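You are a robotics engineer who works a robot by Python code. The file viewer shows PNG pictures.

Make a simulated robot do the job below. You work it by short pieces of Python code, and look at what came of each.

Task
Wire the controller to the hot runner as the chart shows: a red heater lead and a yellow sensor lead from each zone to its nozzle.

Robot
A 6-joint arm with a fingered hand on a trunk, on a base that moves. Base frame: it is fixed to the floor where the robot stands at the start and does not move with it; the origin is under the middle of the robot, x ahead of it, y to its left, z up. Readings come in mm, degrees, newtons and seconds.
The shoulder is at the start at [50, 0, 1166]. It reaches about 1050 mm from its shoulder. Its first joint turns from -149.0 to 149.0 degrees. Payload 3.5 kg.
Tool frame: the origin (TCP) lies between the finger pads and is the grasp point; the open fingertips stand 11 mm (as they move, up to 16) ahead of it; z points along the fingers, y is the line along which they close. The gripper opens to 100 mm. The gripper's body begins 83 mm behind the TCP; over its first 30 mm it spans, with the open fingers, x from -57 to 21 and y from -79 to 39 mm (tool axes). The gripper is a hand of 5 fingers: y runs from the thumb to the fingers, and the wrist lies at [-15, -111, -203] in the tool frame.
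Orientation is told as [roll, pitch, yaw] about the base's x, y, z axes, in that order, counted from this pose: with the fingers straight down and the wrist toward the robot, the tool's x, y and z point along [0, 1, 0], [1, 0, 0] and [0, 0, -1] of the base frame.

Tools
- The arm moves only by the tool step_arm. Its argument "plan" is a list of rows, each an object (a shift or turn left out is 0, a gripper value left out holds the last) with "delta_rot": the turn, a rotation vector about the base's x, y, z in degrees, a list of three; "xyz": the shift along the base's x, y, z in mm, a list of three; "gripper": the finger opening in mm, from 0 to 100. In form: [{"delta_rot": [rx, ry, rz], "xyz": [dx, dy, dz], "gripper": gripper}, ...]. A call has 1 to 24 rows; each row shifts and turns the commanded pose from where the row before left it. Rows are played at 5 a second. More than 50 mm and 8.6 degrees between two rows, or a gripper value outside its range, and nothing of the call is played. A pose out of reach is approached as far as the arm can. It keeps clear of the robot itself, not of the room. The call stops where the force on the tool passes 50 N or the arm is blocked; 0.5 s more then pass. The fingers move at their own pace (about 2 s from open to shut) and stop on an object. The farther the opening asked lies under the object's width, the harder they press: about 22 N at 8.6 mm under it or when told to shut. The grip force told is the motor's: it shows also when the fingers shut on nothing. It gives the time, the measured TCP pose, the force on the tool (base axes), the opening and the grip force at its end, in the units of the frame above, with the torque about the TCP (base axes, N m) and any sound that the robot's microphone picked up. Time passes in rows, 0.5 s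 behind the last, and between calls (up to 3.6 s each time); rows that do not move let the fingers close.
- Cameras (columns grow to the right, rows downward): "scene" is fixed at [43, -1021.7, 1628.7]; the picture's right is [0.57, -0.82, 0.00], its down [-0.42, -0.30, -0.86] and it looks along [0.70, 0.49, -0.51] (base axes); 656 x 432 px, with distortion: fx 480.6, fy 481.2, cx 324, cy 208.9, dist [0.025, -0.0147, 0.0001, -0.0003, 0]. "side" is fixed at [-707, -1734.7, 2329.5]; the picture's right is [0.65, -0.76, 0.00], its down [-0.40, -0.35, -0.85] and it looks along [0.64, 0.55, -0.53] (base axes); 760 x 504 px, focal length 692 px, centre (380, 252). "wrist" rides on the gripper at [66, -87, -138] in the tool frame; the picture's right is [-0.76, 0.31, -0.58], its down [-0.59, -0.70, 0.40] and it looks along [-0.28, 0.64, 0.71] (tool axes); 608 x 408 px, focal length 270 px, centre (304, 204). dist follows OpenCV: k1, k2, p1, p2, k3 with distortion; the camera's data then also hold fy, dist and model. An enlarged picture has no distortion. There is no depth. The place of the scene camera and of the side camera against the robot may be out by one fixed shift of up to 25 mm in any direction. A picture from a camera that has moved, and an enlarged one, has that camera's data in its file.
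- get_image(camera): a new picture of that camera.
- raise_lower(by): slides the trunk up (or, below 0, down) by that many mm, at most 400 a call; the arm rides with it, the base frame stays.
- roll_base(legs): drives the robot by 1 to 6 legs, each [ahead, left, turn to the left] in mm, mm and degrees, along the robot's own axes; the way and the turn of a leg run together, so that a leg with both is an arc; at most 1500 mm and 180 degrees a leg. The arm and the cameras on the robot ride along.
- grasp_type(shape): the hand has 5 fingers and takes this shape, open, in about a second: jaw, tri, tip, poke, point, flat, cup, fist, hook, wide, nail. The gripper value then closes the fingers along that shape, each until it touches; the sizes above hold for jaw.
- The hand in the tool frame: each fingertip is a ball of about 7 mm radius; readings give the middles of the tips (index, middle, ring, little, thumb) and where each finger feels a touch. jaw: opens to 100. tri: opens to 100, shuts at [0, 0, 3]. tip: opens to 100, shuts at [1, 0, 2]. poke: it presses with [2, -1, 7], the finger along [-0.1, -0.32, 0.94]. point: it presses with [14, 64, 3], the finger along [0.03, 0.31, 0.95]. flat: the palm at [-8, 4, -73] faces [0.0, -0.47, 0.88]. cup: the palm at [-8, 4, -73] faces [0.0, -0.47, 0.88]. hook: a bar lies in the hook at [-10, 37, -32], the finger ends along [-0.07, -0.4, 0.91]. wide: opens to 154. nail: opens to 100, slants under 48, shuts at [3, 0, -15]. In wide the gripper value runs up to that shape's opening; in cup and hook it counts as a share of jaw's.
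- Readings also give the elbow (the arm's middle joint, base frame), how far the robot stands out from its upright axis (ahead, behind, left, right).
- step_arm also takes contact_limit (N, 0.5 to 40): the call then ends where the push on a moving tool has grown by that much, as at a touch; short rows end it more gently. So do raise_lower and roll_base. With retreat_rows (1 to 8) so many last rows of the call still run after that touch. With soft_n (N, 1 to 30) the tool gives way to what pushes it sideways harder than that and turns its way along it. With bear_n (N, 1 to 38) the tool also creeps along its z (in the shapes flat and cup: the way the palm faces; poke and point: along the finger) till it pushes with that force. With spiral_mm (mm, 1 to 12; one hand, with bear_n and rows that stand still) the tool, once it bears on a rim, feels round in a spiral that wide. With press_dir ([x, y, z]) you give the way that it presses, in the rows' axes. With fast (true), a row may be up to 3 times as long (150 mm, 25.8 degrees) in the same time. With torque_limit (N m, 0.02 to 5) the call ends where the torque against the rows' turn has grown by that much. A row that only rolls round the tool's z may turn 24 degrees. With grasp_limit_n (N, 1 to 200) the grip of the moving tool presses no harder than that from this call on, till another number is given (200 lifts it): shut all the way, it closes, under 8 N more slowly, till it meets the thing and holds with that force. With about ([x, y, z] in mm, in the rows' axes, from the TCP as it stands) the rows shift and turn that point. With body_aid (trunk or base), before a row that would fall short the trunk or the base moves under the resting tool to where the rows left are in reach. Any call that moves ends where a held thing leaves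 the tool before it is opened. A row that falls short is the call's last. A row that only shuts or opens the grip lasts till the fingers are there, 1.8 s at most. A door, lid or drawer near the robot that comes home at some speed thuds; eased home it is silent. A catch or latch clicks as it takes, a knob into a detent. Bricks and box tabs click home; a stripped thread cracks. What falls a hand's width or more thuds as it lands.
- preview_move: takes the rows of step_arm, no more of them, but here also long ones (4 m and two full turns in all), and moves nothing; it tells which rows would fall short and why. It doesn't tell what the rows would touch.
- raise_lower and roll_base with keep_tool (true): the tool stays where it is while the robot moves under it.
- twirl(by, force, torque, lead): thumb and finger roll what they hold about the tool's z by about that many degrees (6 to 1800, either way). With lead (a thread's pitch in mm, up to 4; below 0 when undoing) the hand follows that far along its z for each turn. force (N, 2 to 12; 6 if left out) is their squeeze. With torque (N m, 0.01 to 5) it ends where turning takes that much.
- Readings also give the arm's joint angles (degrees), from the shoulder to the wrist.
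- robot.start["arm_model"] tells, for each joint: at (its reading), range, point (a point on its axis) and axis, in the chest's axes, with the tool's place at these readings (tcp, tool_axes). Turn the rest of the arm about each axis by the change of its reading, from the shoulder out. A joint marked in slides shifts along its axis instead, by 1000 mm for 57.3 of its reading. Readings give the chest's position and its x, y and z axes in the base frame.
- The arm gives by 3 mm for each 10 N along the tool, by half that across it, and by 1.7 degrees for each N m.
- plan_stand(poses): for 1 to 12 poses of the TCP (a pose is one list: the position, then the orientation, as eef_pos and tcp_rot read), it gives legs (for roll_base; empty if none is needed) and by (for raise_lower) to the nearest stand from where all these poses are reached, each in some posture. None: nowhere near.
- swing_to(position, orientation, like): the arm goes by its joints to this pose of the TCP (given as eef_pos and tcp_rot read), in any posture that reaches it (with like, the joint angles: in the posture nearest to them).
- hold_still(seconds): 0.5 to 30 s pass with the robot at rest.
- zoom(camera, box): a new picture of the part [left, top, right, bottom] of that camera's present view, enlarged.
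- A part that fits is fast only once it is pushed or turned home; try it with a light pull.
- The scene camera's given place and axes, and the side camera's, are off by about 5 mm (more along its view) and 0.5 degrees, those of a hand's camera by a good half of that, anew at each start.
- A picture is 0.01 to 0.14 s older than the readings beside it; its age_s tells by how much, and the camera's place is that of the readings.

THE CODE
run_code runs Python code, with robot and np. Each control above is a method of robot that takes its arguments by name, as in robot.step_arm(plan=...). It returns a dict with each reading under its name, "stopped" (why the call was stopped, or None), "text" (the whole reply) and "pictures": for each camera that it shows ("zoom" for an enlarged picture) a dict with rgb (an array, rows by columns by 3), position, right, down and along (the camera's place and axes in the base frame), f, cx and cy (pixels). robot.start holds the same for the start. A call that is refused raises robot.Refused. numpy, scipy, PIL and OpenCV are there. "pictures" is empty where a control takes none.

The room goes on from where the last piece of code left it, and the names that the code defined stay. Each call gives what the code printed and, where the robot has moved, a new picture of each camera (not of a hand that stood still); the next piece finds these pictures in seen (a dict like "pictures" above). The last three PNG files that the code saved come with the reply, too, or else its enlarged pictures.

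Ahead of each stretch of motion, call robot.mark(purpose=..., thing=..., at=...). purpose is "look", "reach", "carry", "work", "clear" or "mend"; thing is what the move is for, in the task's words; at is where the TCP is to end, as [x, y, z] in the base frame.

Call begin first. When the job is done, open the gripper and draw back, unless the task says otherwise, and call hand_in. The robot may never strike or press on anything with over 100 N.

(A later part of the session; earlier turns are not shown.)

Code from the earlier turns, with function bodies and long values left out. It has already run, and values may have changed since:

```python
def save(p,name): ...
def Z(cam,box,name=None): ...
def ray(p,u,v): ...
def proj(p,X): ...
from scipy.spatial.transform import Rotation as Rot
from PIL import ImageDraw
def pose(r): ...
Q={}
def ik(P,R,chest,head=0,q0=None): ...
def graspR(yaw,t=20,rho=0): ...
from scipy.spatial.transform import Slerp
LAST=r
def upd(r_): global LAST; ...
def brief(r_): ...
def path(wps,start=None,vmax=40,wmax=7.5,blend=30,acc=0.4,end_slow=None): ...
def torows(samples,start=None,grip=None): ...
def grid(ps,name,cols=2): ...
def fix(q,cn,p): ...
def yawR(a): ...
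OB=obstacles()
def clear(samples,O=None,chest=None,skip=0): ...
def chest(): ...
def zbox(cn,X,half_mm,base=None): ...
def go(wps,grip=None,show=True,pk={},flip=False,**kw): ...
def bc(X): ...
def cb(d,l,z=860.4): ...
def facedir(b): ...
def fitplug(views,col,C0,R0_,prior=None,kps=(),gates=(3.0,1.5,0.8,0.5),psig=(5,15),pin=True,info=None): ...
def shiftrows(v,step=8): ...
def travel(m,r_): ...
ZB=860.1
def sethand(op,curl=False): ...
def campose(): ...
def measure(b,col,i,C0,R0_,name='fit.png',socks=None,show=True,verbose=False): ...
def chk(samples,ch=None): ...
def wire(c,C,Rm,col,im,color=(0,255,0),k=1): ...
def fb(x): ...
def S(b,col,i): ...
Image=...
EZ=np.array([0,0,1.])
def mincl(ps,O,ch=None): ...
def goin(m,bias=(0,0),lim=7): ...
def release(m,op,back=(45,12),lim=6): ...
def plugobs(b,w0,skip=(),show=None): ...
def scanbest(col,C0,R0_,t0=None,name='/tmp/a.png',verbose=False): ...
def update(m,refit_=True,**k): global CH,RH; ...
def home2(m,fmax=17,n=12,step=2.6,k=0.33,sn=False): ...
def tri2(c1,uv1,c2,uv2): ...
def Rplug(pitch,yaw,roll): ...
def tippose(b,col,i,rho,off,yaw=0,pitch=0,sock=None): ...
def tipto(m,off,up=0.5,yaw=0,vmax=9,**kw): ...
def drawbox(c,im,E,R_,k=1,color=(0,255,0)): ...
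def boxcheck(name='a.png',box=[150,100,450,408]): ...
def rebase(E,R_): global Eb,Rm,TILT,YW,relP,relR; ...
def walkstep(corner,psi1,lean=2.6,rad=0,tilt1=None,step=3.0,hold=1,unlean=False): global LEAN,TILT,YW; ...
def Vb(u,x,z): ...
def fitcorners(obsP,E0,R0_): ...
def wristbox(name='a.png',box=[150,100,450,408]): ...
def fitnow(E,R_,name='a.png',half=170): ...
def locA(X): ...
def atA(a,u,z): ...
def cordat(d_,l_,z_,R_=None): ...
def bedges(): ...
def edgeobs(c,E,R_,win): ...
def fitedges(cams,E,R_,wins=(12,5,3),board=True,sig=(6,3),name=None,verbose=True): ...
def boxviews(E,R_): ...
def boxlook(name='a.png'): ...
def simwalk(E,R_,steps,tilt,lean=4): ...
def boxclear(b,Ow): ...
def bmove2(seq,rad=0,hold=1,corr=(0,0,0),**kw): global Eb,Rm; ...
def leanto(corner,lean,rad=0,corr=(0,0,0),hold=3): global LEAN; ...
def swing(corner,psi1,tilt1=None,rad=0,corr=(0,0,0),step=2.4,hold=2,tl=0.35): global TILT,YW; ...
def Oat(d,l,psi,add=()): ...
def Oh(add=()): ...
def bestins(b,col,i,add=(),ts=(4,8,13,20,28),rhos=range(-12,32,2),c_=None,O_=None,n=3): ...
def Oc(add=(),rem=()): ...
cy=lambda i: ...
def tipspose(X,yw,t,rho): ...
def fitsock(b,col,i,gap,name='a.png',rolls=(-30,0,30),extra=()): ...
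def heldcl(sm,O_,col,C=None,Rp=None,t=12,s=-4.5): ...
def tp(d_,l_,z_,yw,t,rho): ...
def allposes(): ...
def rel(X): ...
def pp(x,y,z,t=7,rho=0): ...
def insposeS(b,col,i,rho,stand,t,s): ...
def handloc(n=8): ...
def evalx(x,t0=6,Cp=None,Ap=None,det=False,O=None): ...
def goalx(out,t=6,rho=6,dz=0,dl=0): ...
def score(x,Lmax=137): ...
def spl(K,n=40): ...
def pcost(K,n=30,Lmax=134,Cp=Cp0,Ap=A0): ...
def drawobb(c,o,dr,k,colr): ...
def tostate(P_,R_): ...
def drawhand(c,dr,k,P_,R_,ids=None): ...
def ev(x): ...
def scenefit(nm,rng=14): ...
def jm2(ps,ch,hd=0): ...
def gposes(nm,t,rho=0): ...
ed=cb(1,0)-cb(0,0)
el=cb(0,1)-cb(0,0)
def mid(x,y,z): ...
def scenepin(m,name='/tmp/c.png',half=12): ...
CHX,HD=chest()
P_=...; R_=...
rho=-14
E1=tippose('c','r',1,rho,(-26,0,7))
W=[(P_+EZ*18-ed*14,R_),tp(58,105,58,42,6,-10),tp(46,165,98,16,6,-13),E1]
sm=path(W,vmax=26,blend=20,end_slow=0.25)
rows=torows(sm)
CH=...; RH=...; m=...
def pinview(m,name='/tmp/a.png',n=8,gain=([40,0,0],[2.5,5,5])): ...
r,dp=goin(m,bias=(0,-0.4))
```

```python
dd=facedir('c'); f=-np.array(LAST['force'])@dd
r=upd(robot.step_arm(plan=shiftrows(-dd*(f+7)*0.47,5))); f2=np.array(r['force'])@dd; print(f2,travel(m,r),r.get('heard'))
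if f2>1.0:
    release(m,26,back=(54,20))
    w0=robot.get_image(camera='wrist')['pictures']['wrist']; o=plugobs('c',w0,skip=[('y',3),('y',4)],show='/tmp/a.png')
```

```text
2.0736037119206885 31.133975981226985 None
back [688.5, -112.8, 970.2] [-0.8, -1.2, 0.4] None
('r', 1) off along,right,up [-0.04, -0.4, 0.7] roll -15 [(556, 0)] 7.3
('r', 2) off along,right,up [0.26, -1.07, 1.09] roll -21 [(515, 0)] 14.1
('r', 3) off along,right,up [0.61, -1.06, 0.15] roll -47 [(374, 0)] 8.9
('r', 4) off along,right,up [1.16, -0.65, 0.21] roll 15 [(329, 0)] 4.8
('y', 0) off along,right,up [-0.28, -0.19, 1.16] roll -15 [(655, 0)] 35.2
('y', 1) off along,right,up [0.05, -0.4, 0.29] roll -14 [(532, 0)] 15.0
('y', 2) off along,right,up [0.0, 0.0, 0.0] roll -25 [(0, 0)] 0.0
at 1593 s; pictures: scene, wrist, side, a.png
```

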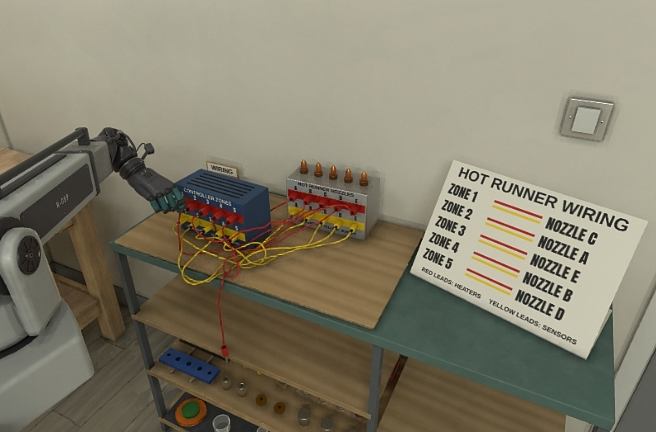

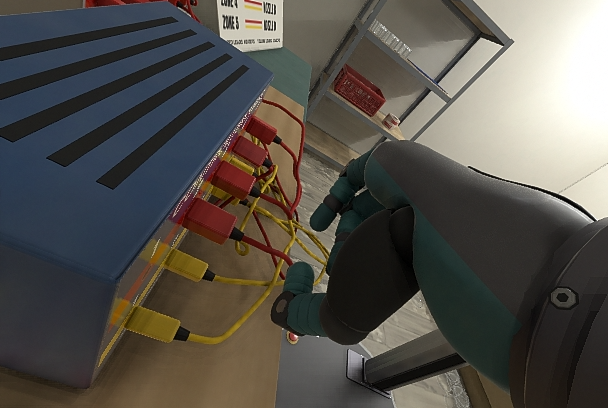

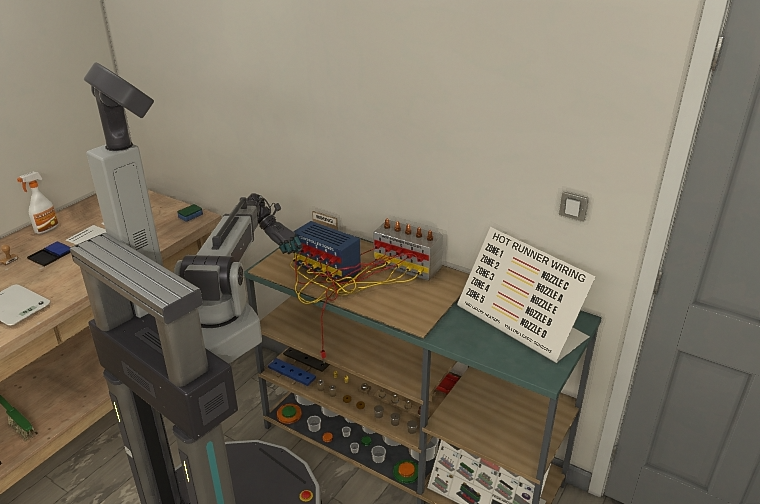

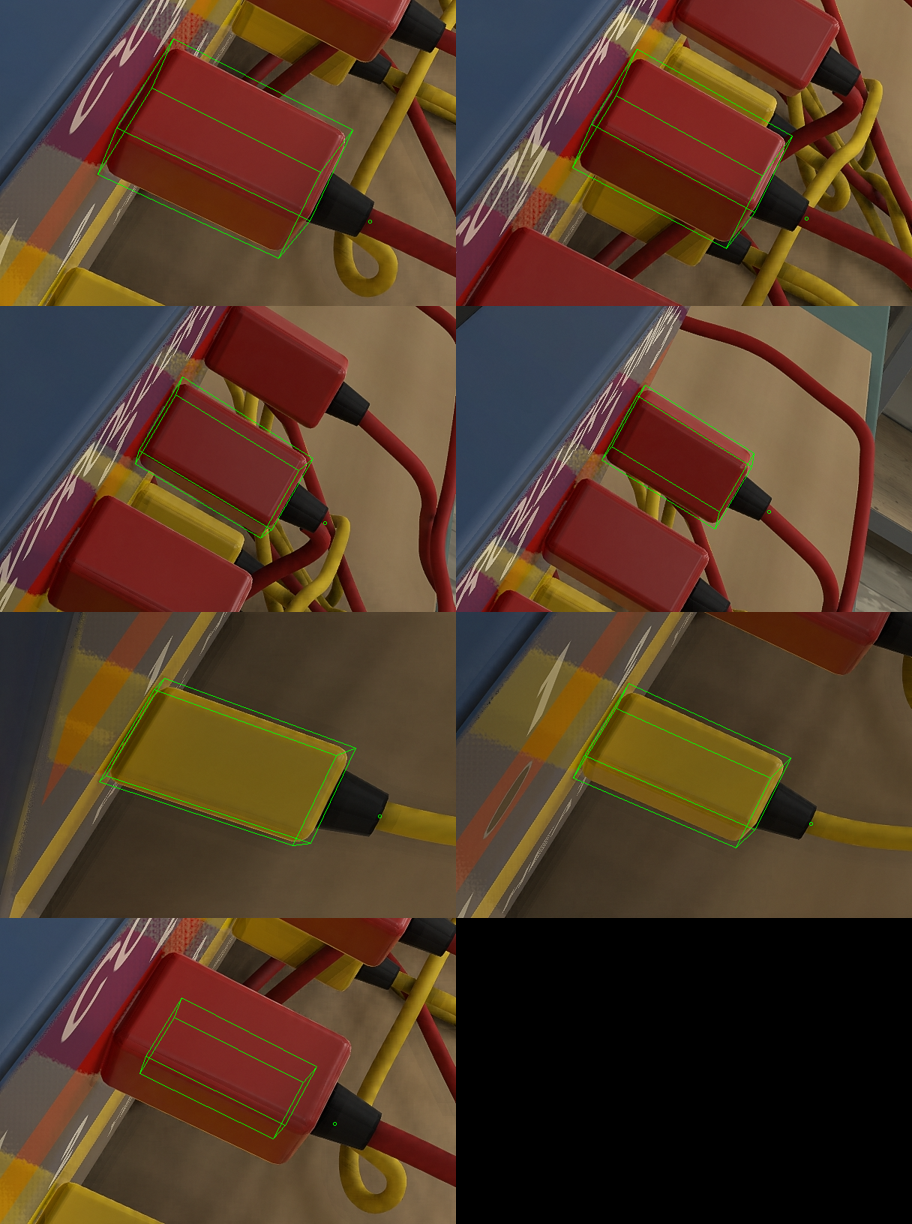

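```python
cs=fix(Q,'scene',Z('scene',[186,320,266,384])); cd=fix(Q,'side',Z('side',[293,332,353,380]))
grid([np.asarray(cs['rgb']),np.asarray(cd['rgb'])],'/tmp/a.png')
a=Z('scene',[100,220,400,432]); save(a,'/tmp/b.png')
a=Z('side',[230,260,470,440]); save(a,'/tmp/c.png')
print({k:(np.round(v[0]),np.round(v[2]) if len(v)>2 else None) for k,v in OB.items()} if isinstance(next(iter(OB.values())),tuple) else list(OB.keys()))
```

```text
{'c': (array([ 820., -148.,  933.]), array([119.,  55.,  72.])), 'h': (array([1031., -368.,  932.]), array([119.,  54.,  72.])), 'nozzles': (array([1034., -368., 1029.]), array([105.,  15.,  25.])), 'board': (array([ 902., -484.,  843.]), array([215., 610.,  18.])), 'wall': (array([1154., -244., 1000.]), array([  50., 1500., 1000.])), 'sign': (array([1039.,   77.,  892.]), array([ 5., 58., 32.]))}
at 1593 s; pictures: a.png, b.png, c.png
```

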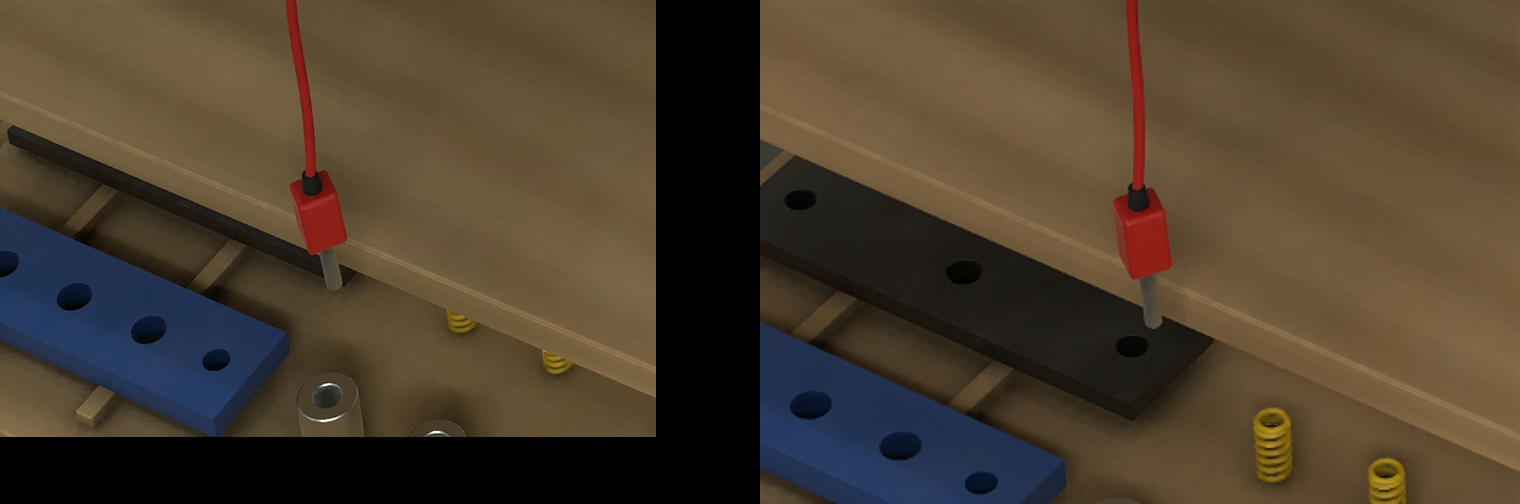

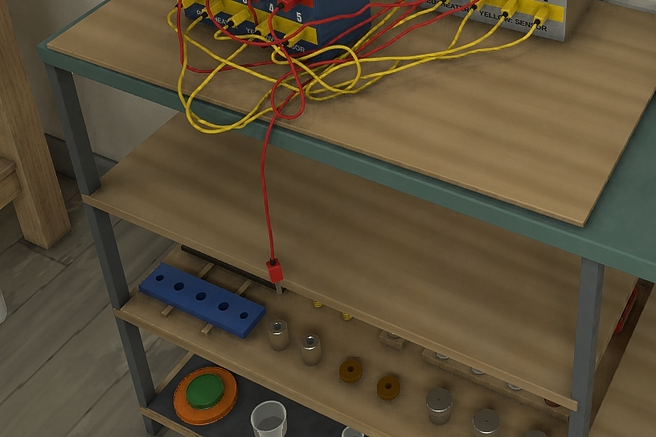

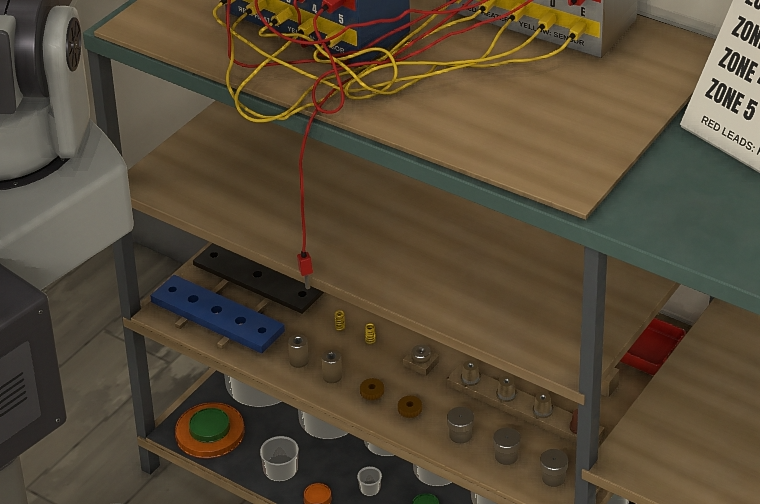

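```python
def ond(c,uv,d_):
    o,v=ray(c,*uv); t=(d_-bc(o)[0])/(v@ed); return o+t*v
for nm,u1,u2 in (('boot top',(311,175),(377,187)),('pin tip',(334,287),(393,325))):
    X,e=tri2(cs,u1,cd,u2); print(nm,X.round(1),bc(X).round(1),round(e,1),[ (bc(ond(cs,u1,d_)).round(),round(ond(cs,u1,d_)[2])) for d_ in (-10,-20,-30)])
b_=fix(Q,'scene',Z('scene',[100,220,400,432])); c_=fix(Q,'side',Z('side',[230,260,470,440]))
for nm,u1,u2 in (('table left corner',(37,45),(84,32)),('board left corner',(47,46),(94,33)),('mid shelf at right leg',(574,403),(581,396)),('leg top',(594,262),(597,251))):
    X,e=tri2(b_,u1,c_,u2); print(nm,X.round(1),bc(X).round(1),round(e,1))
cs2=fix(Q,'scene',Z('scene',[205,255,255,305])); cd2=fix(Q,'side',Z('side',[305,283,345,323]))
grid([np.asarray(cs2['rgb']),np.asarray(cd2['rgb'])],'/tmp/a.png')
print(LAST['trunk travel left (down, up)'])
```

```text
boot top [ 635.7 -293.4  652.6] [-29.7 371. ] 0.7 [(array([-10., 353.]), 625), (array([-20., 362.]), 639), (array([-30., 372.]), 653)]
pin tip [ 638.9 -293.2  586.3] [-26.4 371.3] 0.2 [(array([-10., 356.]), 562), (array([-20., 365.]), 577), (array([-30., 375.]), 592)]
table left corner [603.1  83.9 853.3] [-5.1 -6.8] 0.8
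board left corner [608.6  69.1 855. ] [-2.   8.6] 1.4
mid shelf at right leg [ 726.6 -690.4  578.2] [  0.5 777.2] 0.9
leg top [ 737.9 -696.4  810.5] [ 10.7 784.9] 1.9
[-709.0, 1.0]
at 1593 s; pictures: a.png
```

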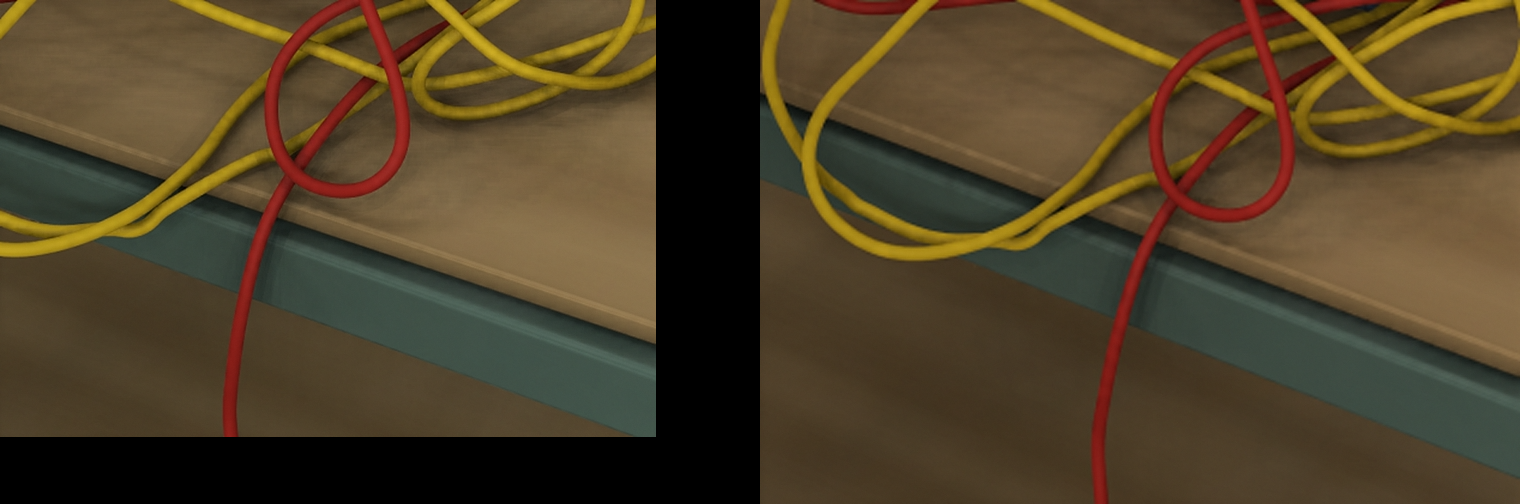

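```python
def vertR(phi,tilt=(0,0)):
    p=np.array([tilt[0],tilt[1],-1.]); p/=np.linalg.norm(p); z0=yawR(phi)[:,0]; z0=z0-p*(z0@p); z0/=np.linalg.norm(z0); return np.array([p,np.cross(z0,p),z0]).T
def airR(Rp,t=9): return Rp@Rot.from_euler('y',t,degrees=True).as_matrix()
print(np.round(airR(np.array([[1,0,0],[0,-1,0],[0,0,-1.]]),9)-graspR(0,9,0),3))
Cx=np.array([636.8,-293.3,629.5]); cs=fix(Q,'scene',zbox('scene',Cx-EZ*10,32)); cd=fix(Q,'side',zbox('side',Cx-EZ*10,40)); res=[]
for ph in (-80,-65,-50,-35,-20,-5):
    inf={}; C1,R1,n=fitplug([cs,cd],'r',Cx,vertR(ph,(0.05,0)),psig=(4,15),info=inf,gates=(4,2.5,1.5,0.8)); res.append((inf['cost']-0.2*sum(k[0] for k in n),C1,R1))
    print(ph,C1.round(1),R1[:,0].round(3),round(np.degrees(np.arctan2(R1[1,2],R1[0,2]))),n,round(inf['cost'],1))
_,C1,R1=min(res,key=lambda t:t[0]); ims=[]
for c in (cs,cd):
    im=Image.fromarray(np.asarray(c['rgb'])); wire(c,C1,R1,'r',im); ims.append(np.array(im))
grid(ims,'/tmp/a.png')
```

```text
[[0. 0. 0.]
 [0. 0. 0.]
 [0. 0. 0.]]
-80 [ 638.4 -291.3  628.1] [ 0. -0. -1.] -118 [(169, 27), (118, 29)] 35.8
-65 [ 637.2 -292.9  629.9] [ 0.1 -0.  -1. ] -36 [(167, 5), (86, 29)] 53.2
-50 [ 637.2 -293.   629.9] [ 0.1 -0.  -1. ] -36 [(167, 5), (85, 29)] 51.7
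-35 [ 638.4 -291.3  628.1] [ 0. -0. -1.] -28 [(169, 26), (118, 29)] 32.2
-20 [ 638.4 -291.3  628.1] [ 0. -0. -1.] -28 [(169, 26), (118, 29)] 32.2
-5 [ 638.4 -291.3  628.1] [ 0. -0. -1.] -28 [(169, 26), (118, 29)] 33.0
at 1593 s; pictures: a.png
```

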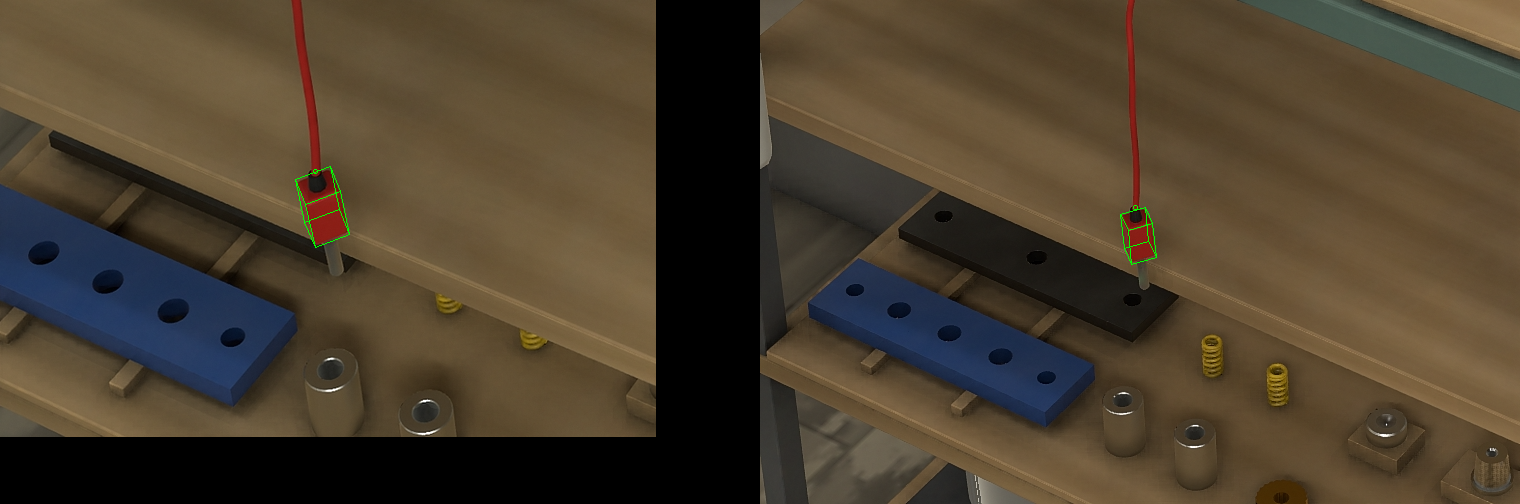

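```python
CP,RP1=C1.copy(),R1.copy()
def airG(C,phi,t=9,s=5,back=0,axis=None):
    ax=RP1[:,0] if axis is None else axis
    Rp_=vertR(phi,(ax[0],ax[1])); R_=airR(Rp_,t); return C-Rp_[:,0]*s-Rp_[:,2]*(back+0.7)-R_@np.array([2.9,0,-14.4]),R_
for ph in (-28,-45,-60):
    print('phi',ph)
    for z in (1214,1150,1100,1050,1000,950,900):
        print(z,[jm2([airG(CP,ph),airG(CP,ph,back=50)],(x,-302,z),HD) for x in (100,50,0,-50,-100,-150,-200,-250)],ik(*airG(CP,ph),np.array([-50,-302,z]),HD).round())
for z in (1214,1150,1100,1050,1000):
    print('Z1r',z,[jm2([insposeS('c','r',0,-12,st,9,-4.5) for st in (0,60)],(x,-302,z),HD) for x in (100,50,0,-50,-100,-150)])
```

```text
phi -28
1214 [-15, -11, -9, -8, -7, -6, -5, -4] [  0.  38.   0.  12. 168. -47. 102.]
1150 [-12, -10, -9, -8, -7, -6, -5, -4] [  0.  41.   0.   9. 167. -44. 103.]
1100 [-12, -10, -9, -7, -6, -5, -4, -3] [  0.  45.   0.   7. 166. -41. 104.]
1050 [-12, -10, -8, -7, -5, -4, -3, -1] [  0.  48.   0.   5. 165. -37. 105.]
1000 [-24, -15, -8, -6, -4, -3, -1, 0] [  0.  52.   0.   3. 163. -33. 107.]
950 [-35, -26, -15, -5, -3, -1, 0, 2] [  0.  57.   0.   1. 161. -29. 110.]
900 [-46, -35, -24, -12, 0, 1, 4, 7] [  0.  62.   0.  -0. 158. -24. 114.]
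phi -45
1214 [-12, -8, -4, -1, 1, 4, 4, -6] [  -8.   39.    0.   12. -158.  -48.   81.]
1150 [-9, -5, -1, 2, 5, 7, 7, 5] [  -8.   42.    0.    9. -157.  -45.   79.]
1100 [-6, -2, 1, 5, 8, 9, 9, 10] [  -8.   45.    0.    7. -155.  -42.   77.]
1050 [-6, 1, 5, 8, 10, 11, 12, 12] [  -8.   49.    0.    5. -154.  -39.   75.]
1000 [-18, -9, 0, 10, 13, 14, 15, 16] [  -8.   53.    0.    4. -151.  -35.   72.]
950 [-29, -19, -9, 1, 13, 18, 19, 20] [  -8.   57.    0.    2. -148.  -32.   68.]
900 [-39, -28, -17, -5, 6, 19, 25, 27] [  -8.   62.    0.    0. -143.  -28.   62.]
phi -60
1214 [-7, -4, -1, 1, 4, 7, -1, -12] [ -14.   40.    0.   13. -132.  -55.   66.]
1150 [-4, -1, 2, 5, 8, 10, 10, -1] [ -14.   44.    0.   11. -130.  -52.   63.]
1100 [-1, 1, 5, 8, 11, 13, 16, 6] [ -14.   47.    0.    9. -128.  -50.   60.]
1050 [1, 5, 8, 11, 14, 17, 19, 14] [ -14.   51.    0.    7. -126.  -48.   56.]
1000 [-8, 0, 10, 15, 18, 20, 22, 21] [ -14.   55.    0.    5. -123.  -46.   52.]
950 [-17, -8, 2, 13, 22, 24, 26, 27] [ -14.   59.    0.    3. -119.  -44.   46.]
900 [-26, -16, -5, 6, 18, 29, 30, 32] [ -14.   64.    0.    2. -115.  -42.   40.]
Z1r 1214 [12, 14, 15, 6, -6, -18]
Z1r 1150 [8, 10, 12, 7, -4, -17]
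Z1r 1100 [5, 7, 9, 8, -4, -17]
Z1r 1050 [2, 4, 6, 7, -5, -17]
Z1r 1000 [0, 1, 4, 5, -6, -19]
at 1593 s; pictures: none, as the robot has not moved
```

```python
OB['midshelf']=(cb(203,390,569),np.array([ed,el,EZ]).T,np.array([205,400,9.])); print(OB['board'][1].round(2),bc(OB['board'][0]))
sethand(34); O_=Oc(); print(list(O_.keys())[:12])
P_,R_=pose(LAST); dx=-yawR(HD)[:,0]*175; ch=CHX+dx-EZ*165; P1=P_+dx-EZ*165
print(clear([(P_+dx*f,R_) for f in np.linspace(0,1,8)],O_)); print(clear([(P_+dx-EZ*165*f,R_) for f in np.linspace(0,1,8)],O_,chest=ch))
ph=-50; G=airG(CP,ph); H=airG(CP,ph,back=55)
Rmid=Slerp([0,1],Rot.from_matrix([R_,H[1]]))(0.55).as_matrix()
sm=path([(np.array([540,-175,715.]),Rmid),H],start=(P1,R_),vmax=42,wmax=8,blend=40,end_slow=0.3)
print(len(sm),clear(sm,O_,chest=ch),[jm2([p],ch,HD) for p in sm]); print(np.array([ik(*p,ch,HD) for p in sm[::2]]).round())
print(clear([G,H],O_,chest=ch),jm2([G,H],ch,HD),G[0],H[0])
```

```text
[[ 1.  -0.1  0. ]
 [ 0.1  1.   0. ]
 [ 0.   0.   1. ]] [205. 600.]
['c', 'h', 'nozzles', 'board', 'wall', 'sign', 'midshelf', 'cr3', 'cr3b', 'cy0', 'cy0b', 'cr2']
{'cr1b': (37.0, 0, 0)}
{}
19 {'board': (38.3, 2, 16)} [7, 7, 9, 10, 12, 14, 17, 20, 22, 21, 19, 17, 15, 13, 11, 9, 8, 7, 7]
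[[ -38.   81.    0.    5.  -47. -108.  123.]
 [ -39.   77.    0.    5.  -55. -106.  113.]
 [ -39.   73.    0.    5.  -64. -102.  103.]
 [ -40.   68.    0.    5.  -73.  -98.   93.]
 [ -40.   63.    0.    5.  -81.  -91.   85.]
 [ -38.   58.    0.    4.  -90.  -84.   78.]
 [ -34.   53.    0.    4. -101.  -74.   72.]
 [ -28.   49.    0.    4. -113.  -63.   67.]
 [ -22.   46.    0.    4. -128.  -53.   65.]
 [ -18.   46.    0.    4. -135.  -48.   65.]]
{} 7 [ 647.2 -301.9  634.2] [ 611.9 -259.8  632.2]
at 1593 s; pictures: none, as the robot has not moved
```

```python
robot.mark(purpose='mend',thing='red heater lead of nozzle C, plug hanging over the front edge',at=[float(x) for x in G[0]])
r=upd(robot.roll_base(legs=[[-175,0,0]])); brief(r); assert not r['stopped']
r=upd(robot.raise_lower(by=-165)); brief(r); assert not r['stopped']; CHX,HD=chest(); print(CHX,HD)
W=[(np.array([540,-175,715.]),Rmid),H]; pk=dict(vmax=42,wmax=8,blend=40,end_slow=0.3); sm=path(W,**pk); print(clear(sm,Oc()),jm2(sm,CHX,HD))
go(W,34,pk=pk)
CHX,HD=chest(); print(CHX,HD)
cw=fix(Q,'wrist',zbox('wrist',CP-EZ*8,38)); cs=fix(Q,'scene',zbox('scene',CP-EZ*10,32)); ims=[]
for c in (cw,cs):
    im=Image.fromarray(np.asarray(c['rgb'])); wire(c,CP,RP1,'r',im); ims.append(np.array(im))
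grid(ims,'/tmp/a.png')
```

```text
stopped: None | t: 1594.5 | eef_pos: [514.8, -116.3, 969.0] | tcp_rot: [7.2, -14.0, -90.0] | force: [-0.6, 0.0, 0.2] | moment: [0.0, 0.04, 0.01] | grip_width: 26.1 | grasp_force: 0.0 | fingertips: [[3.3, 21.3, -14.1], [-8.7, -11.8, -32.6], [-23.5, -17.1, -40.5], [-32.8, -16.1, -49.2], [2.6, -20.5, -14.8]] | joint angles: [-37.0, 82.1, 0.0, 5.0, -45.1, -107.7, 125.0]
stopped: None | t: 1597.2 | eef_pos: [512.8, -115.6, 805.5] | tcp_rot: [7.3, -14.0, -90.0] | force: [0.9, 0.5, 0.5] | moment: [-0.04, 0.01, 0.01] | grip_width: 26.1 | grasp_force: 0.1 | fingertips: [[3.3, 21.3, -14.1], [-8.7, -11.8, -32.6], [-23.5, -17.1, -40.5], [-32.8, -16.1, -49.2], [2.6, -20.5, -14.8]] | joint angles: [-37.1, 82.0, 0.0, 4.9, -45.0, -107.7, 125.3]
[ -20.9 -301.5 1051. ] 0.5442935316045925
{'board': (39.0, 2, 16)} 7
stopped: None | t: 1601.7 | eef_pos: [611.7, -260.0, 632.1] | tcp_rot: [-83.5, -0.9, 39.9] | force: [0.1, -0.2, 0.0] | moment: [-0.01, 0.05, -0.01] | grip_width: 33.8 | grasp_force: 0.1 | fingertips: [[2.0, 25.5, -13.8], [-8.7, -11.8, -32.6], [-23.5, -17.1, -40.5], [-32.8, -16.1, -49.2], [1.5, -25.4, -14.9]] | joint angles: [-17.9, 45.5, 0.0, 3.8, -136.0, -48.4, 64.8] | joints allow a turn about the tool's z of: [130.0, -210.0]
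[ -21.  -301.9 1051. ] 0.5442935316045925
at 1602 s; pictures: scene, wrist, side, a.png
```

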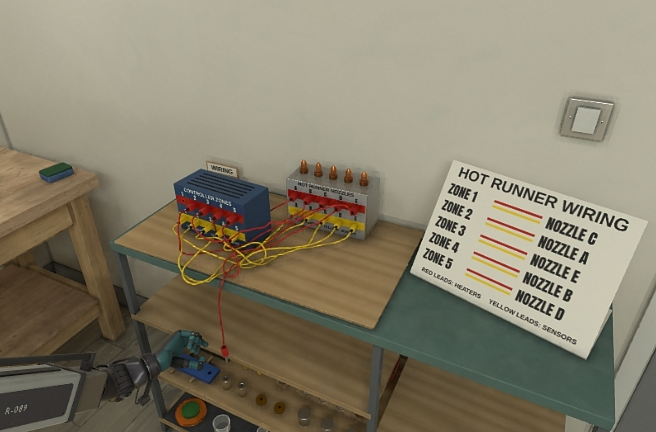

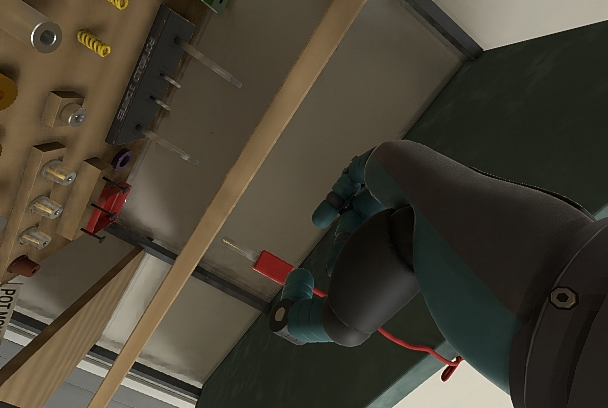

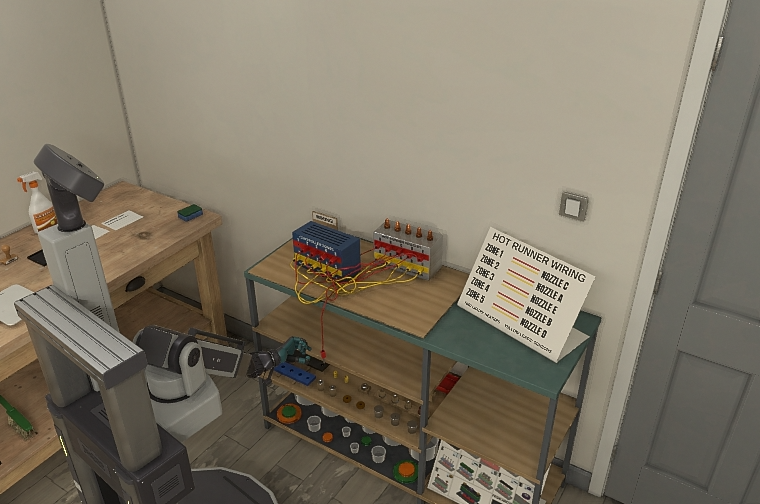

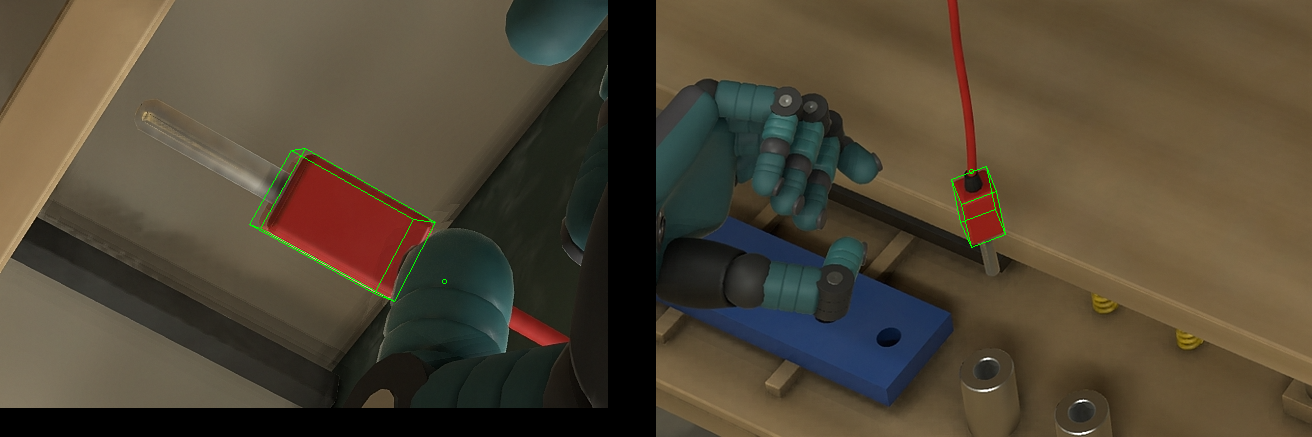

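```python
inf={}; C1,R1,n=fitplug([cw,cs],'r',CP,RP1,psig=(4,15),info=inf,gates=(4,2.5,1.5,0.8)); print(C1.round(1),R1[:,0].round(3),round(np.degrees(np.arctan2(R1[1,2],R1[0,2]))),n,round(inf['cost'],1))
assert np.linalg.norm(C1-CP)<4
CP,RP1=C1,R1; G=airG(CP,-45,back=0); print(jm2([G],CHX,HD),clear([G],Oc()))
Pc,Rc,Pn,Rn=campose(); sm=path([airG(CP,-45,back=22),G],start=(Pc,Rc),vmax=14,blend=8,end_slow=0.3)
r=upd(robot.step_arm(plan=torows(sm,start=(Pc,Rc)))); brief(r)
Pc,Rc,Pn,Rn=campose(); print('err',(Pc-G[0]).round(1))
cw=fix(Q,'wrist',zbox('wrist',CP-EZ*8,34)); cs=fix(Q,'scene',zbox('scene',CP-EZ*10,32)); ims=[]
for c in (cw,cs):
    im=Image.fromarray(np.asarray(c['rgb'])); wire(c,CP,RP1,'r',im); ims.append(np.array(im))
grid(ims,'/tmp/a.png')
```

```text
[ 638.6 -291.2  627.7] [ 0. -0. -1.] -27 [(262, 2), (170, 22)] 31.4
8 {}
stopped: None | t: 1603.2 | eef_pos: [648.8, -300.3, 634.6] | tcp_rot: [-83.7, -1.0, 45.0] | force: [0.3, -0.8, 0.4] | moment: [0.02, 0.01, 0.0] | grip_width: 33.8 | grasp_force: 0.2 | fingertips: [[2.0, 25.5, -13.8], [-8.7, -11.8, -32.6], [-23.5, -17.1, -40.5], [-32.8, -16.1, -49.2], [1.5, -25.4, -14.9]] | joint angles: [-8.7, 46.7, 0.0, 4.3, -154.0, -41.6, 75.9] | joints allow a turn about the tool's z of: [120.0, -30.0]
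err [0.4 1.  0.4]
at 1603 s; pictures: scene, wrist, side, a.png
```

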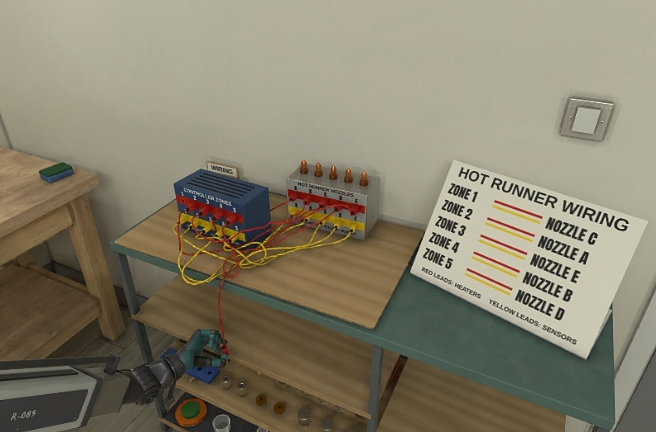

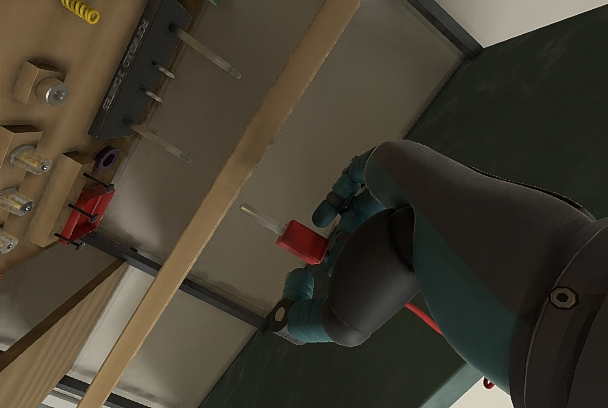

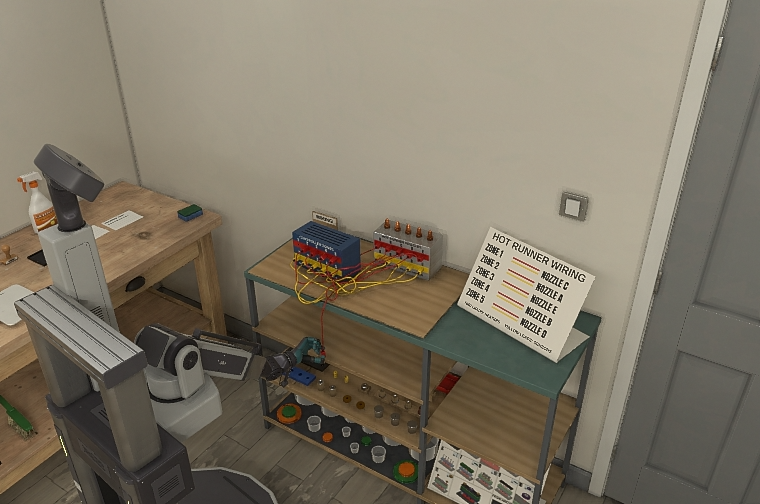

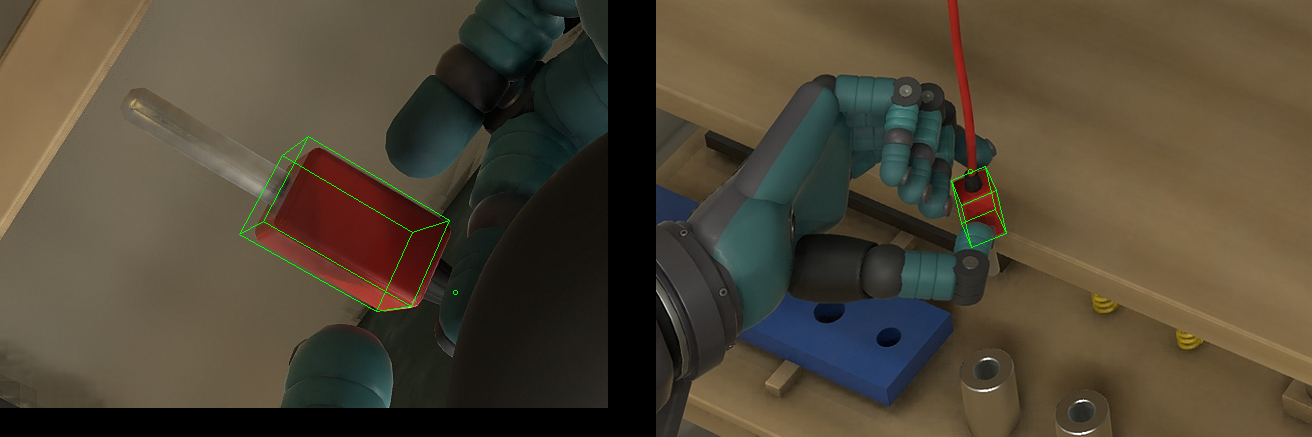

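```python
inf={}; C1,R1,n=fitplug([cw,cs],'r',CP,RP1,psig=(3,10),info=inf,gates=(2.5,1.5,0.8)); print('plug in tool',(Rc.T@(C1-Pc)).round(1),n)
r=upd(robot.step_arm(plan=[{'gripper':0}],grasp_limit_n=22)); brief(r); tt=r.get('touch')
sethand(16,True); CH,RH=scanbest('r',np.array([8,-1,-13.]),Rplug(9,-2,-4),t0=9)
```

```text
plug in tool [  6.1  -0.8 -12.5] [(405, 0), (88, 27)]
stopped: None | t: 1604.7 | eef_pos: [648.5, -300.0, 634.6] | tcp_rot: [-83.7, -1.0, 45.0] | force: [0.5, -0.3, 1.0] | mean force: [-0.12, -0.2, 0.08] | moment: [-0.01, 0.01, 0.0] | grip_width: 11.1 | grasp_force: 22.3 | fingertips: [[4.9, 10.2, -14.7], [-9.3, -12.8, -35.6], [-22.6, -18.0, -42.6], [-32.7, -16.1, -51.1], [2.6, -14.7, -16.4]] | touch: [[4.0, 7.4, -15.0], None, None, None, [3.9, -9.0, -14.9]] | joint angles: [-8.7, 46.7, 0.0, 4.3, -154.0, -41.7, 75.8] | joints allow a turn about the tool's z of: [120.0, -30.0]
in hand [  7.9  -2.4 -13.4] [ 8.1 -3.  -7.8] [(424, 4)] cost 10.6 tips yaw -5.3 scores [7, -3, -16, -31, -39, -25, 0, 17, -39]
at 1605 s; pictures: scene, wrist, side, a.png
```

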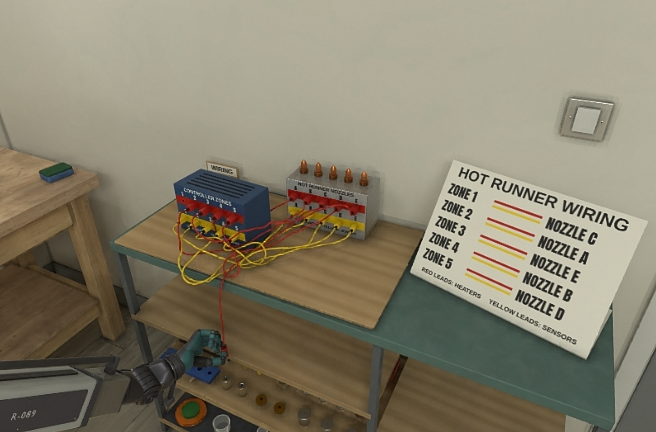

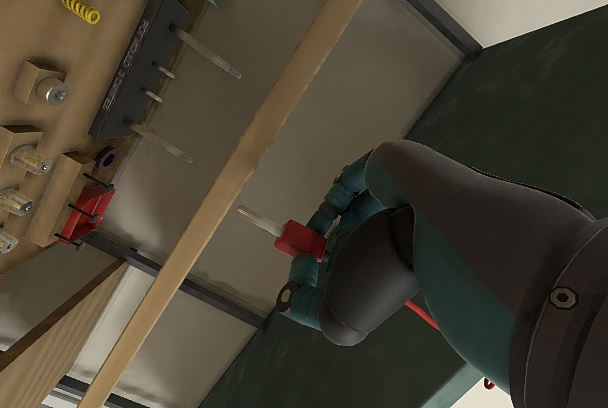

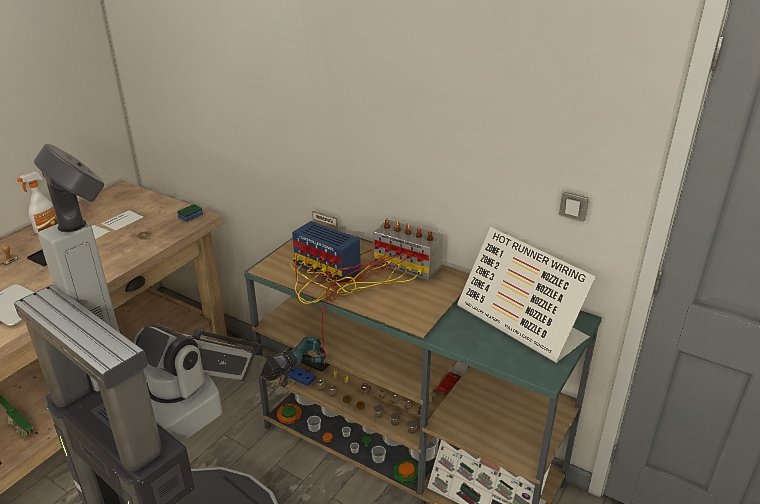

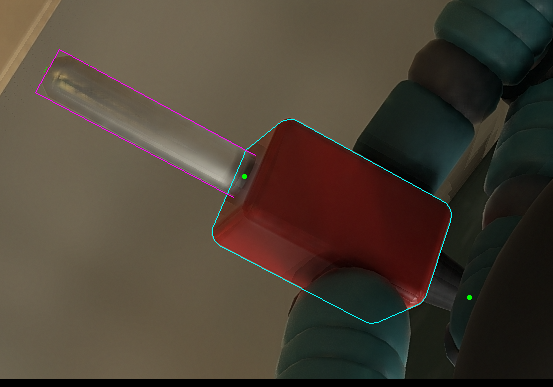

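```python
P_,R_=pose(LAST); O_=Oc()
for rho in (-16,-12,-9,-6):
    ps=[tippose('c','r',0,rho,o) for o in ((-36,0,7),(-5,0,0),(29.5,0,0))]; print(rho,clear(ps,O_),[jm2([p],CHX,HD) for p in ps],jm2(ps,(CHX[0],CHX[1],1214),HD))
rho=-11; E1=tippose('c','r',0,rho,(-34,0,7)); sl=Slerp([0,1],Rot.from_matrix([R_,E1[1]]))
def wp(d_,l_,z_,f): 
    Rf=sl(f).as_matrix(); return cb(d_,l_,ZB+z_)-Rf@CH,Rf
W=[wp(-75,362,-205,0.1),wp(-118,358,-90,0.4),wp(-112,355,40,0.7),wp(-70,320,112,0.9),wp(0,215,125,1),E1]
pk=dict(vmax=38,wmax=7.5,blend=35,end_slow=0.25); sm=path(W,**pk)
print(len(sm),chk(sm),clear(sm,O_),heldcl(sm,O_,'r',CH,RH),[jm2([p],CHX,HD) for p in sm])
an=cb(-8,371,ZB-3); print([int(np.linalg.norm(p+R__@(CH-RH[:,0]*23)-an)) for p,R__ in sm])
```

```text
-16 {'c': (12.2, 2, 0), 'cy0': (39.2, 2, 0), 'cr1': (11.8, 2, 3), 'cr1b': (17.5, 2, 3)} [3, 5, 6] 9
-12 {'c': (12.2, 2, 0), 'cr1': (9.9, 2, 3), 'cr1b': (16.1, 2, 3)} [4, 6, 7] 11
-9 {'c': (12.2, 2, 0), 'cr1': (8.6, 2, 3), 'cr1b': (14.8, 2, 3)} [5, 6, 7] 12
-6 {'c': (12.2, 2, 0), 'cr1': (7.3, 2, 3), 'cr1b': (13.5, 2, 3)} [6, 7, 8] 14
25 [(5, 3, np.float64(-0.0)), (6, 3, np.float64(-0.6)), (7, 3, np.float64(-1.1)), (8, 3, np.float64(-1.4)), (9, 3, np.float64(-1.5)), (10, 3, np.float64(-1.4)), (11, 3, np.float64(-1.3)), (12, 3, np.float64(-1.1)), (13, 3, np.float64(-0.7)), (14, 3, np.float64(0.2))] {} (20.9, 'cr1b', 22) [8, 7, 8, 4, 1, -1, -4, -7, -8, -8, -8, -8, -7, -5, 0, 4, 10, 13, 11, 8, 6, 5, 5, 5, 5]
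[202, 195, 186, 174, 162, 152, 145, 140, 134, 127, 123, 123, 127, 132, 134, 137, 144, 151, 159, 174, 194, 213, 228, 240, 245]
at 1605 s; pictures: none, as the robot has not moved
```

```python
for W in ([wp(-62,358,-205,0.18),wp(-95,345,-140,0.55),wp(-105,345,-20,0.85),wp(-85,335,85,0.97),wp(-5,225,125,1),E1],
          [wp(-60,352,-205,0.22),wp(-90,335,-150,0.62),wp(-105,340,-30,0.92),wp(-85,335,85,1),wp(-5,225,125,1),E1]):
    sm=path(W,**pk); print(len(sm),chk(sm),clear(sm,O_),heldcl(sm,O_,'r',CH,RH),[jm2([p],CHX,HD) for p in sm])
    print([int(np.linalg.norm(p+R__@(CH-RH[:,0]*23)-an)) for p,R__ in sm])
```

```text
28 [] {} (20.0, 'cr1b', 25) [8, 8, 8, 9, 10, 11, 13, 13, 12, 11, 11, 9, 8, 6, 5, 4, 4, 4, 7, 11, 12, 10, 8, 6, 5, 5, 5, 5]
[204, 199, 194, 190, 185, 180, 175, 171, 168, 165, 162, 154, 144, 134, 127, 123, 120, 118, 122, 132, 141, 153, 171, 193, 212, 228, 239, 245]
29 [] {'board': (38.6, 15, 16)} (19.8, 'cr1b', 26) [8, 8, 9, 9, 10, 11, 13, 14, 16, 17, 16, 16, 14, 12, 10, 8, 7, 6, 6, 7, 10, 12, 10, 8, 6, 5, 5, 5, 5]
[204, 200, 196, 192, 189, 186, 182, 179, 176, 174, 172, 171, 164, 152, 142, 134, 128, 124, 119, 120, 131, 140, 151, 170, 192, 212, 227, 239, 245]
at 1605 s; pictures: none, as the robot has not moved
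```

```python
pts=[]
for u1,u2 in (((207,132),(260,121)),((184,108),(236,100)),((250,123),(296,112)),((180,90),(228,80))):
    X,e=tri2(b_,u1,c_,u2); pts.append(X); print(bc(X).round(),round(X[2]-ZB),round(e,1))
O2=dict(O_); O2['loops']=(cb(-30,285,ZB-5),np.array([ed,el,EZ]).T,np.array([38,75,28.]))
for W in ([wp(-60,352,-205,0.22),wp(-90,335,-150,0.62),wp(-105,340,-30,0.92),wp(-85,335,85,1),wp(-5,225,125,1),E1],
          [wp(-60,352,-205,0.22),wp(-115,330,-165,0.6),wp(-150,320,-70,0.95),wp(-130,320,30,1),wp(-80,310,100,1),wp(-5,225,125,1),E1],
          [wp(-60,352,-205,0.22),wp(-115,325,-165,0.6),wp(-150,300,-70,0.95),wp(-130,295,30,1),wp(-80,290,100,1),wp(-5,215,125,1),E1]):
    sm=path(W,**pk); print(len(sm),chk(sm),clear(sm,O2),heldcl(sm,O2,'r',CH,RH),[jm2([p],CHX,HD) for p in sm])
    print([int(np.linalg.norm(p+R__@(CH-RH[:,0]*23)-an)) for p,R__ in sm])
```

```text
[-91. 364.] 45 4.2
[-59. 300.] 33 3.8
[-62. 399.] 52 0.6
[-23. 259.] 23 2.2
29 [] {'board': (38.6, 15, 16), 'loops': (1.2, 16, 16)} (-14.8, 'loops', 18) [8, 8, 9, 9, 10, 11, 13, 14, 16, 17, 16, 16, 14, 12, 10, 8, 7, 6, 6, 7, 10, 12, 10, 8, 6, 5, 5, 5, 5]
[204, 200, 196, 192, 189, 186, 182, 179, 176, 174, 172, 171, 164, 152, 142, 134, 128, 124, 119, 120, 131, 140, 151, 170, 192, 212, 227, 239, 245]
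31 [(17, 3, np.float64(0.1)), (18, 3, np.float64(-0.3)), (19, 3, np.float64(-0.3)), (20, 3, np.float64(-0.1))] {'loops': (21.2, 17, 16)} (17.1, 'loops', 21) [8, 8, 9, 9, 10, 11, 12, 13, 15, 14, 13, 12, 10, 8, 6, 3, 1, 0, -2, -3, -2, 1, 8, 11, 9, 7, 6, 5, 5, 5, 5]
[204, 201, 196, 193, 190, 189, 188, 189, 190, 192, 194, 196, 194, 189, 186, 184, 183, 183, 179, 167, 158, 152, 149, 152, 160, 174, 193, 212, 228, 239, 245]
31 [(18, 3, np.float64(0.1)), (19, 3, np.float64(-0.0)), (20, 3, np.float64(0.1))] {'loops': (31.2, 18, 16)} (13.2, 'loops', 21) [8, 8, 9, 9, 10, 11, 12, 13, 15, 14, 14, 12, 11, 9, 7, 5, 3, 1, 0, -1, 0, 2, 7, 10, 8, 7, 6, 5, 5, 5, 5]
[204, 201, 196, 193, 190, 189, 189, 189, 190, 192, 194, 196, 195, 192, 189, 188, 188, 188, 187, 178, 169, 164, 159, 160, 167, 180, 197, 215, 229, 240, 245]
at 1605 s; pictures: none, as the robot has not moved
```

```python
W1=[wp(-60,352,-205,0.22),wp(-108,332,-165,0.6),wp(-138,322,-105,0.95)]; pk1=dict(vmax=40,wmax=7.8,blend=30,end_slow=0.4)
sm=path(W1,**pk1); print(len(sm),chk(sm),clear(sm,O2),jm2(sm,CHX,HD)); Pm,Rmm=W1[-1]
up_=[(Pm+EZ*z,Rmm) for z in np.linspace(0,162,10)]; print(clear(up_,O2),heldcl(up_,O2,'r',CH,RH))
ch=CHX+EZ*162; W2=[wp(-85,310,108,1),wp(-5,222,125,1),E1]; pk2=dict(vmax=34,blend=30,end_slow=0.25); sm2=path(W2,start=up_[-1],**pk2); print(len(sm2),clear(sm2,O2,chest=ch),heldcl(sm2,O2,'r',CH,RH),jm2(sm2,ch,HD))
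assert not chk(sm) and mincl(up_,O2)[0]>8 and jm2(sm2,ch,HD)>3
robot.mark(purpose='carry',thing='red heater lead from nozzle C to zone 1',at=[float(x) for x in tippose('c','r',0,rho,(29.5,0,0))[0]])
go(W1,pk=pk1)
r=upd(robot.raise_lower(by=162)); brief(r); assert not r['stopped']; CHX,HD=chest(); print(CHX,HD)
sm2=path(W2,**pk2); rows=torows(sm2); assert not chk(sm2)
r=upd(robot.step_arm(plan=rows[:5])); brief(r)
if not r['stopped'] and np.linalg.norm(r['force'])<3:
    r=upd(robot.step_arm(plan=rows[5:],contact_limit=5)); brief(r)
    if not r['stopped']:
        CH,RH=scanbest('r',CH,RH,t0=9)
        m=measure('c','r',0,CH,RH,socks=[('r',0)]); m['C'],m['Rm']=CH,RH; update(m,refit_=False); o=plugobs('c',m['w0'],skip=[('y',3),('y',4)])
```

```text
19 [] {'loops': (5.4, 18, 16)} 2
{'loops': (5.4, 0, 16)} (23.4, 'loops', 7)
11 {} (21.6, 'cr1b', 8) 4
Traceback (most recent call last):
  File "code776", line 5, in <module>
    assert not chk(sm) and mincl(up_,O2)[0]>8 and jm2(sm2,ch,HD)>3
           ^^^^^^^^^^^^^^^^^^^^^^^^^^^^^^^^^^^^^^^^^^^^^^^^^^^^^^^
AssertionError
at 1605 s; pictures: none, as the robot has not moved
```

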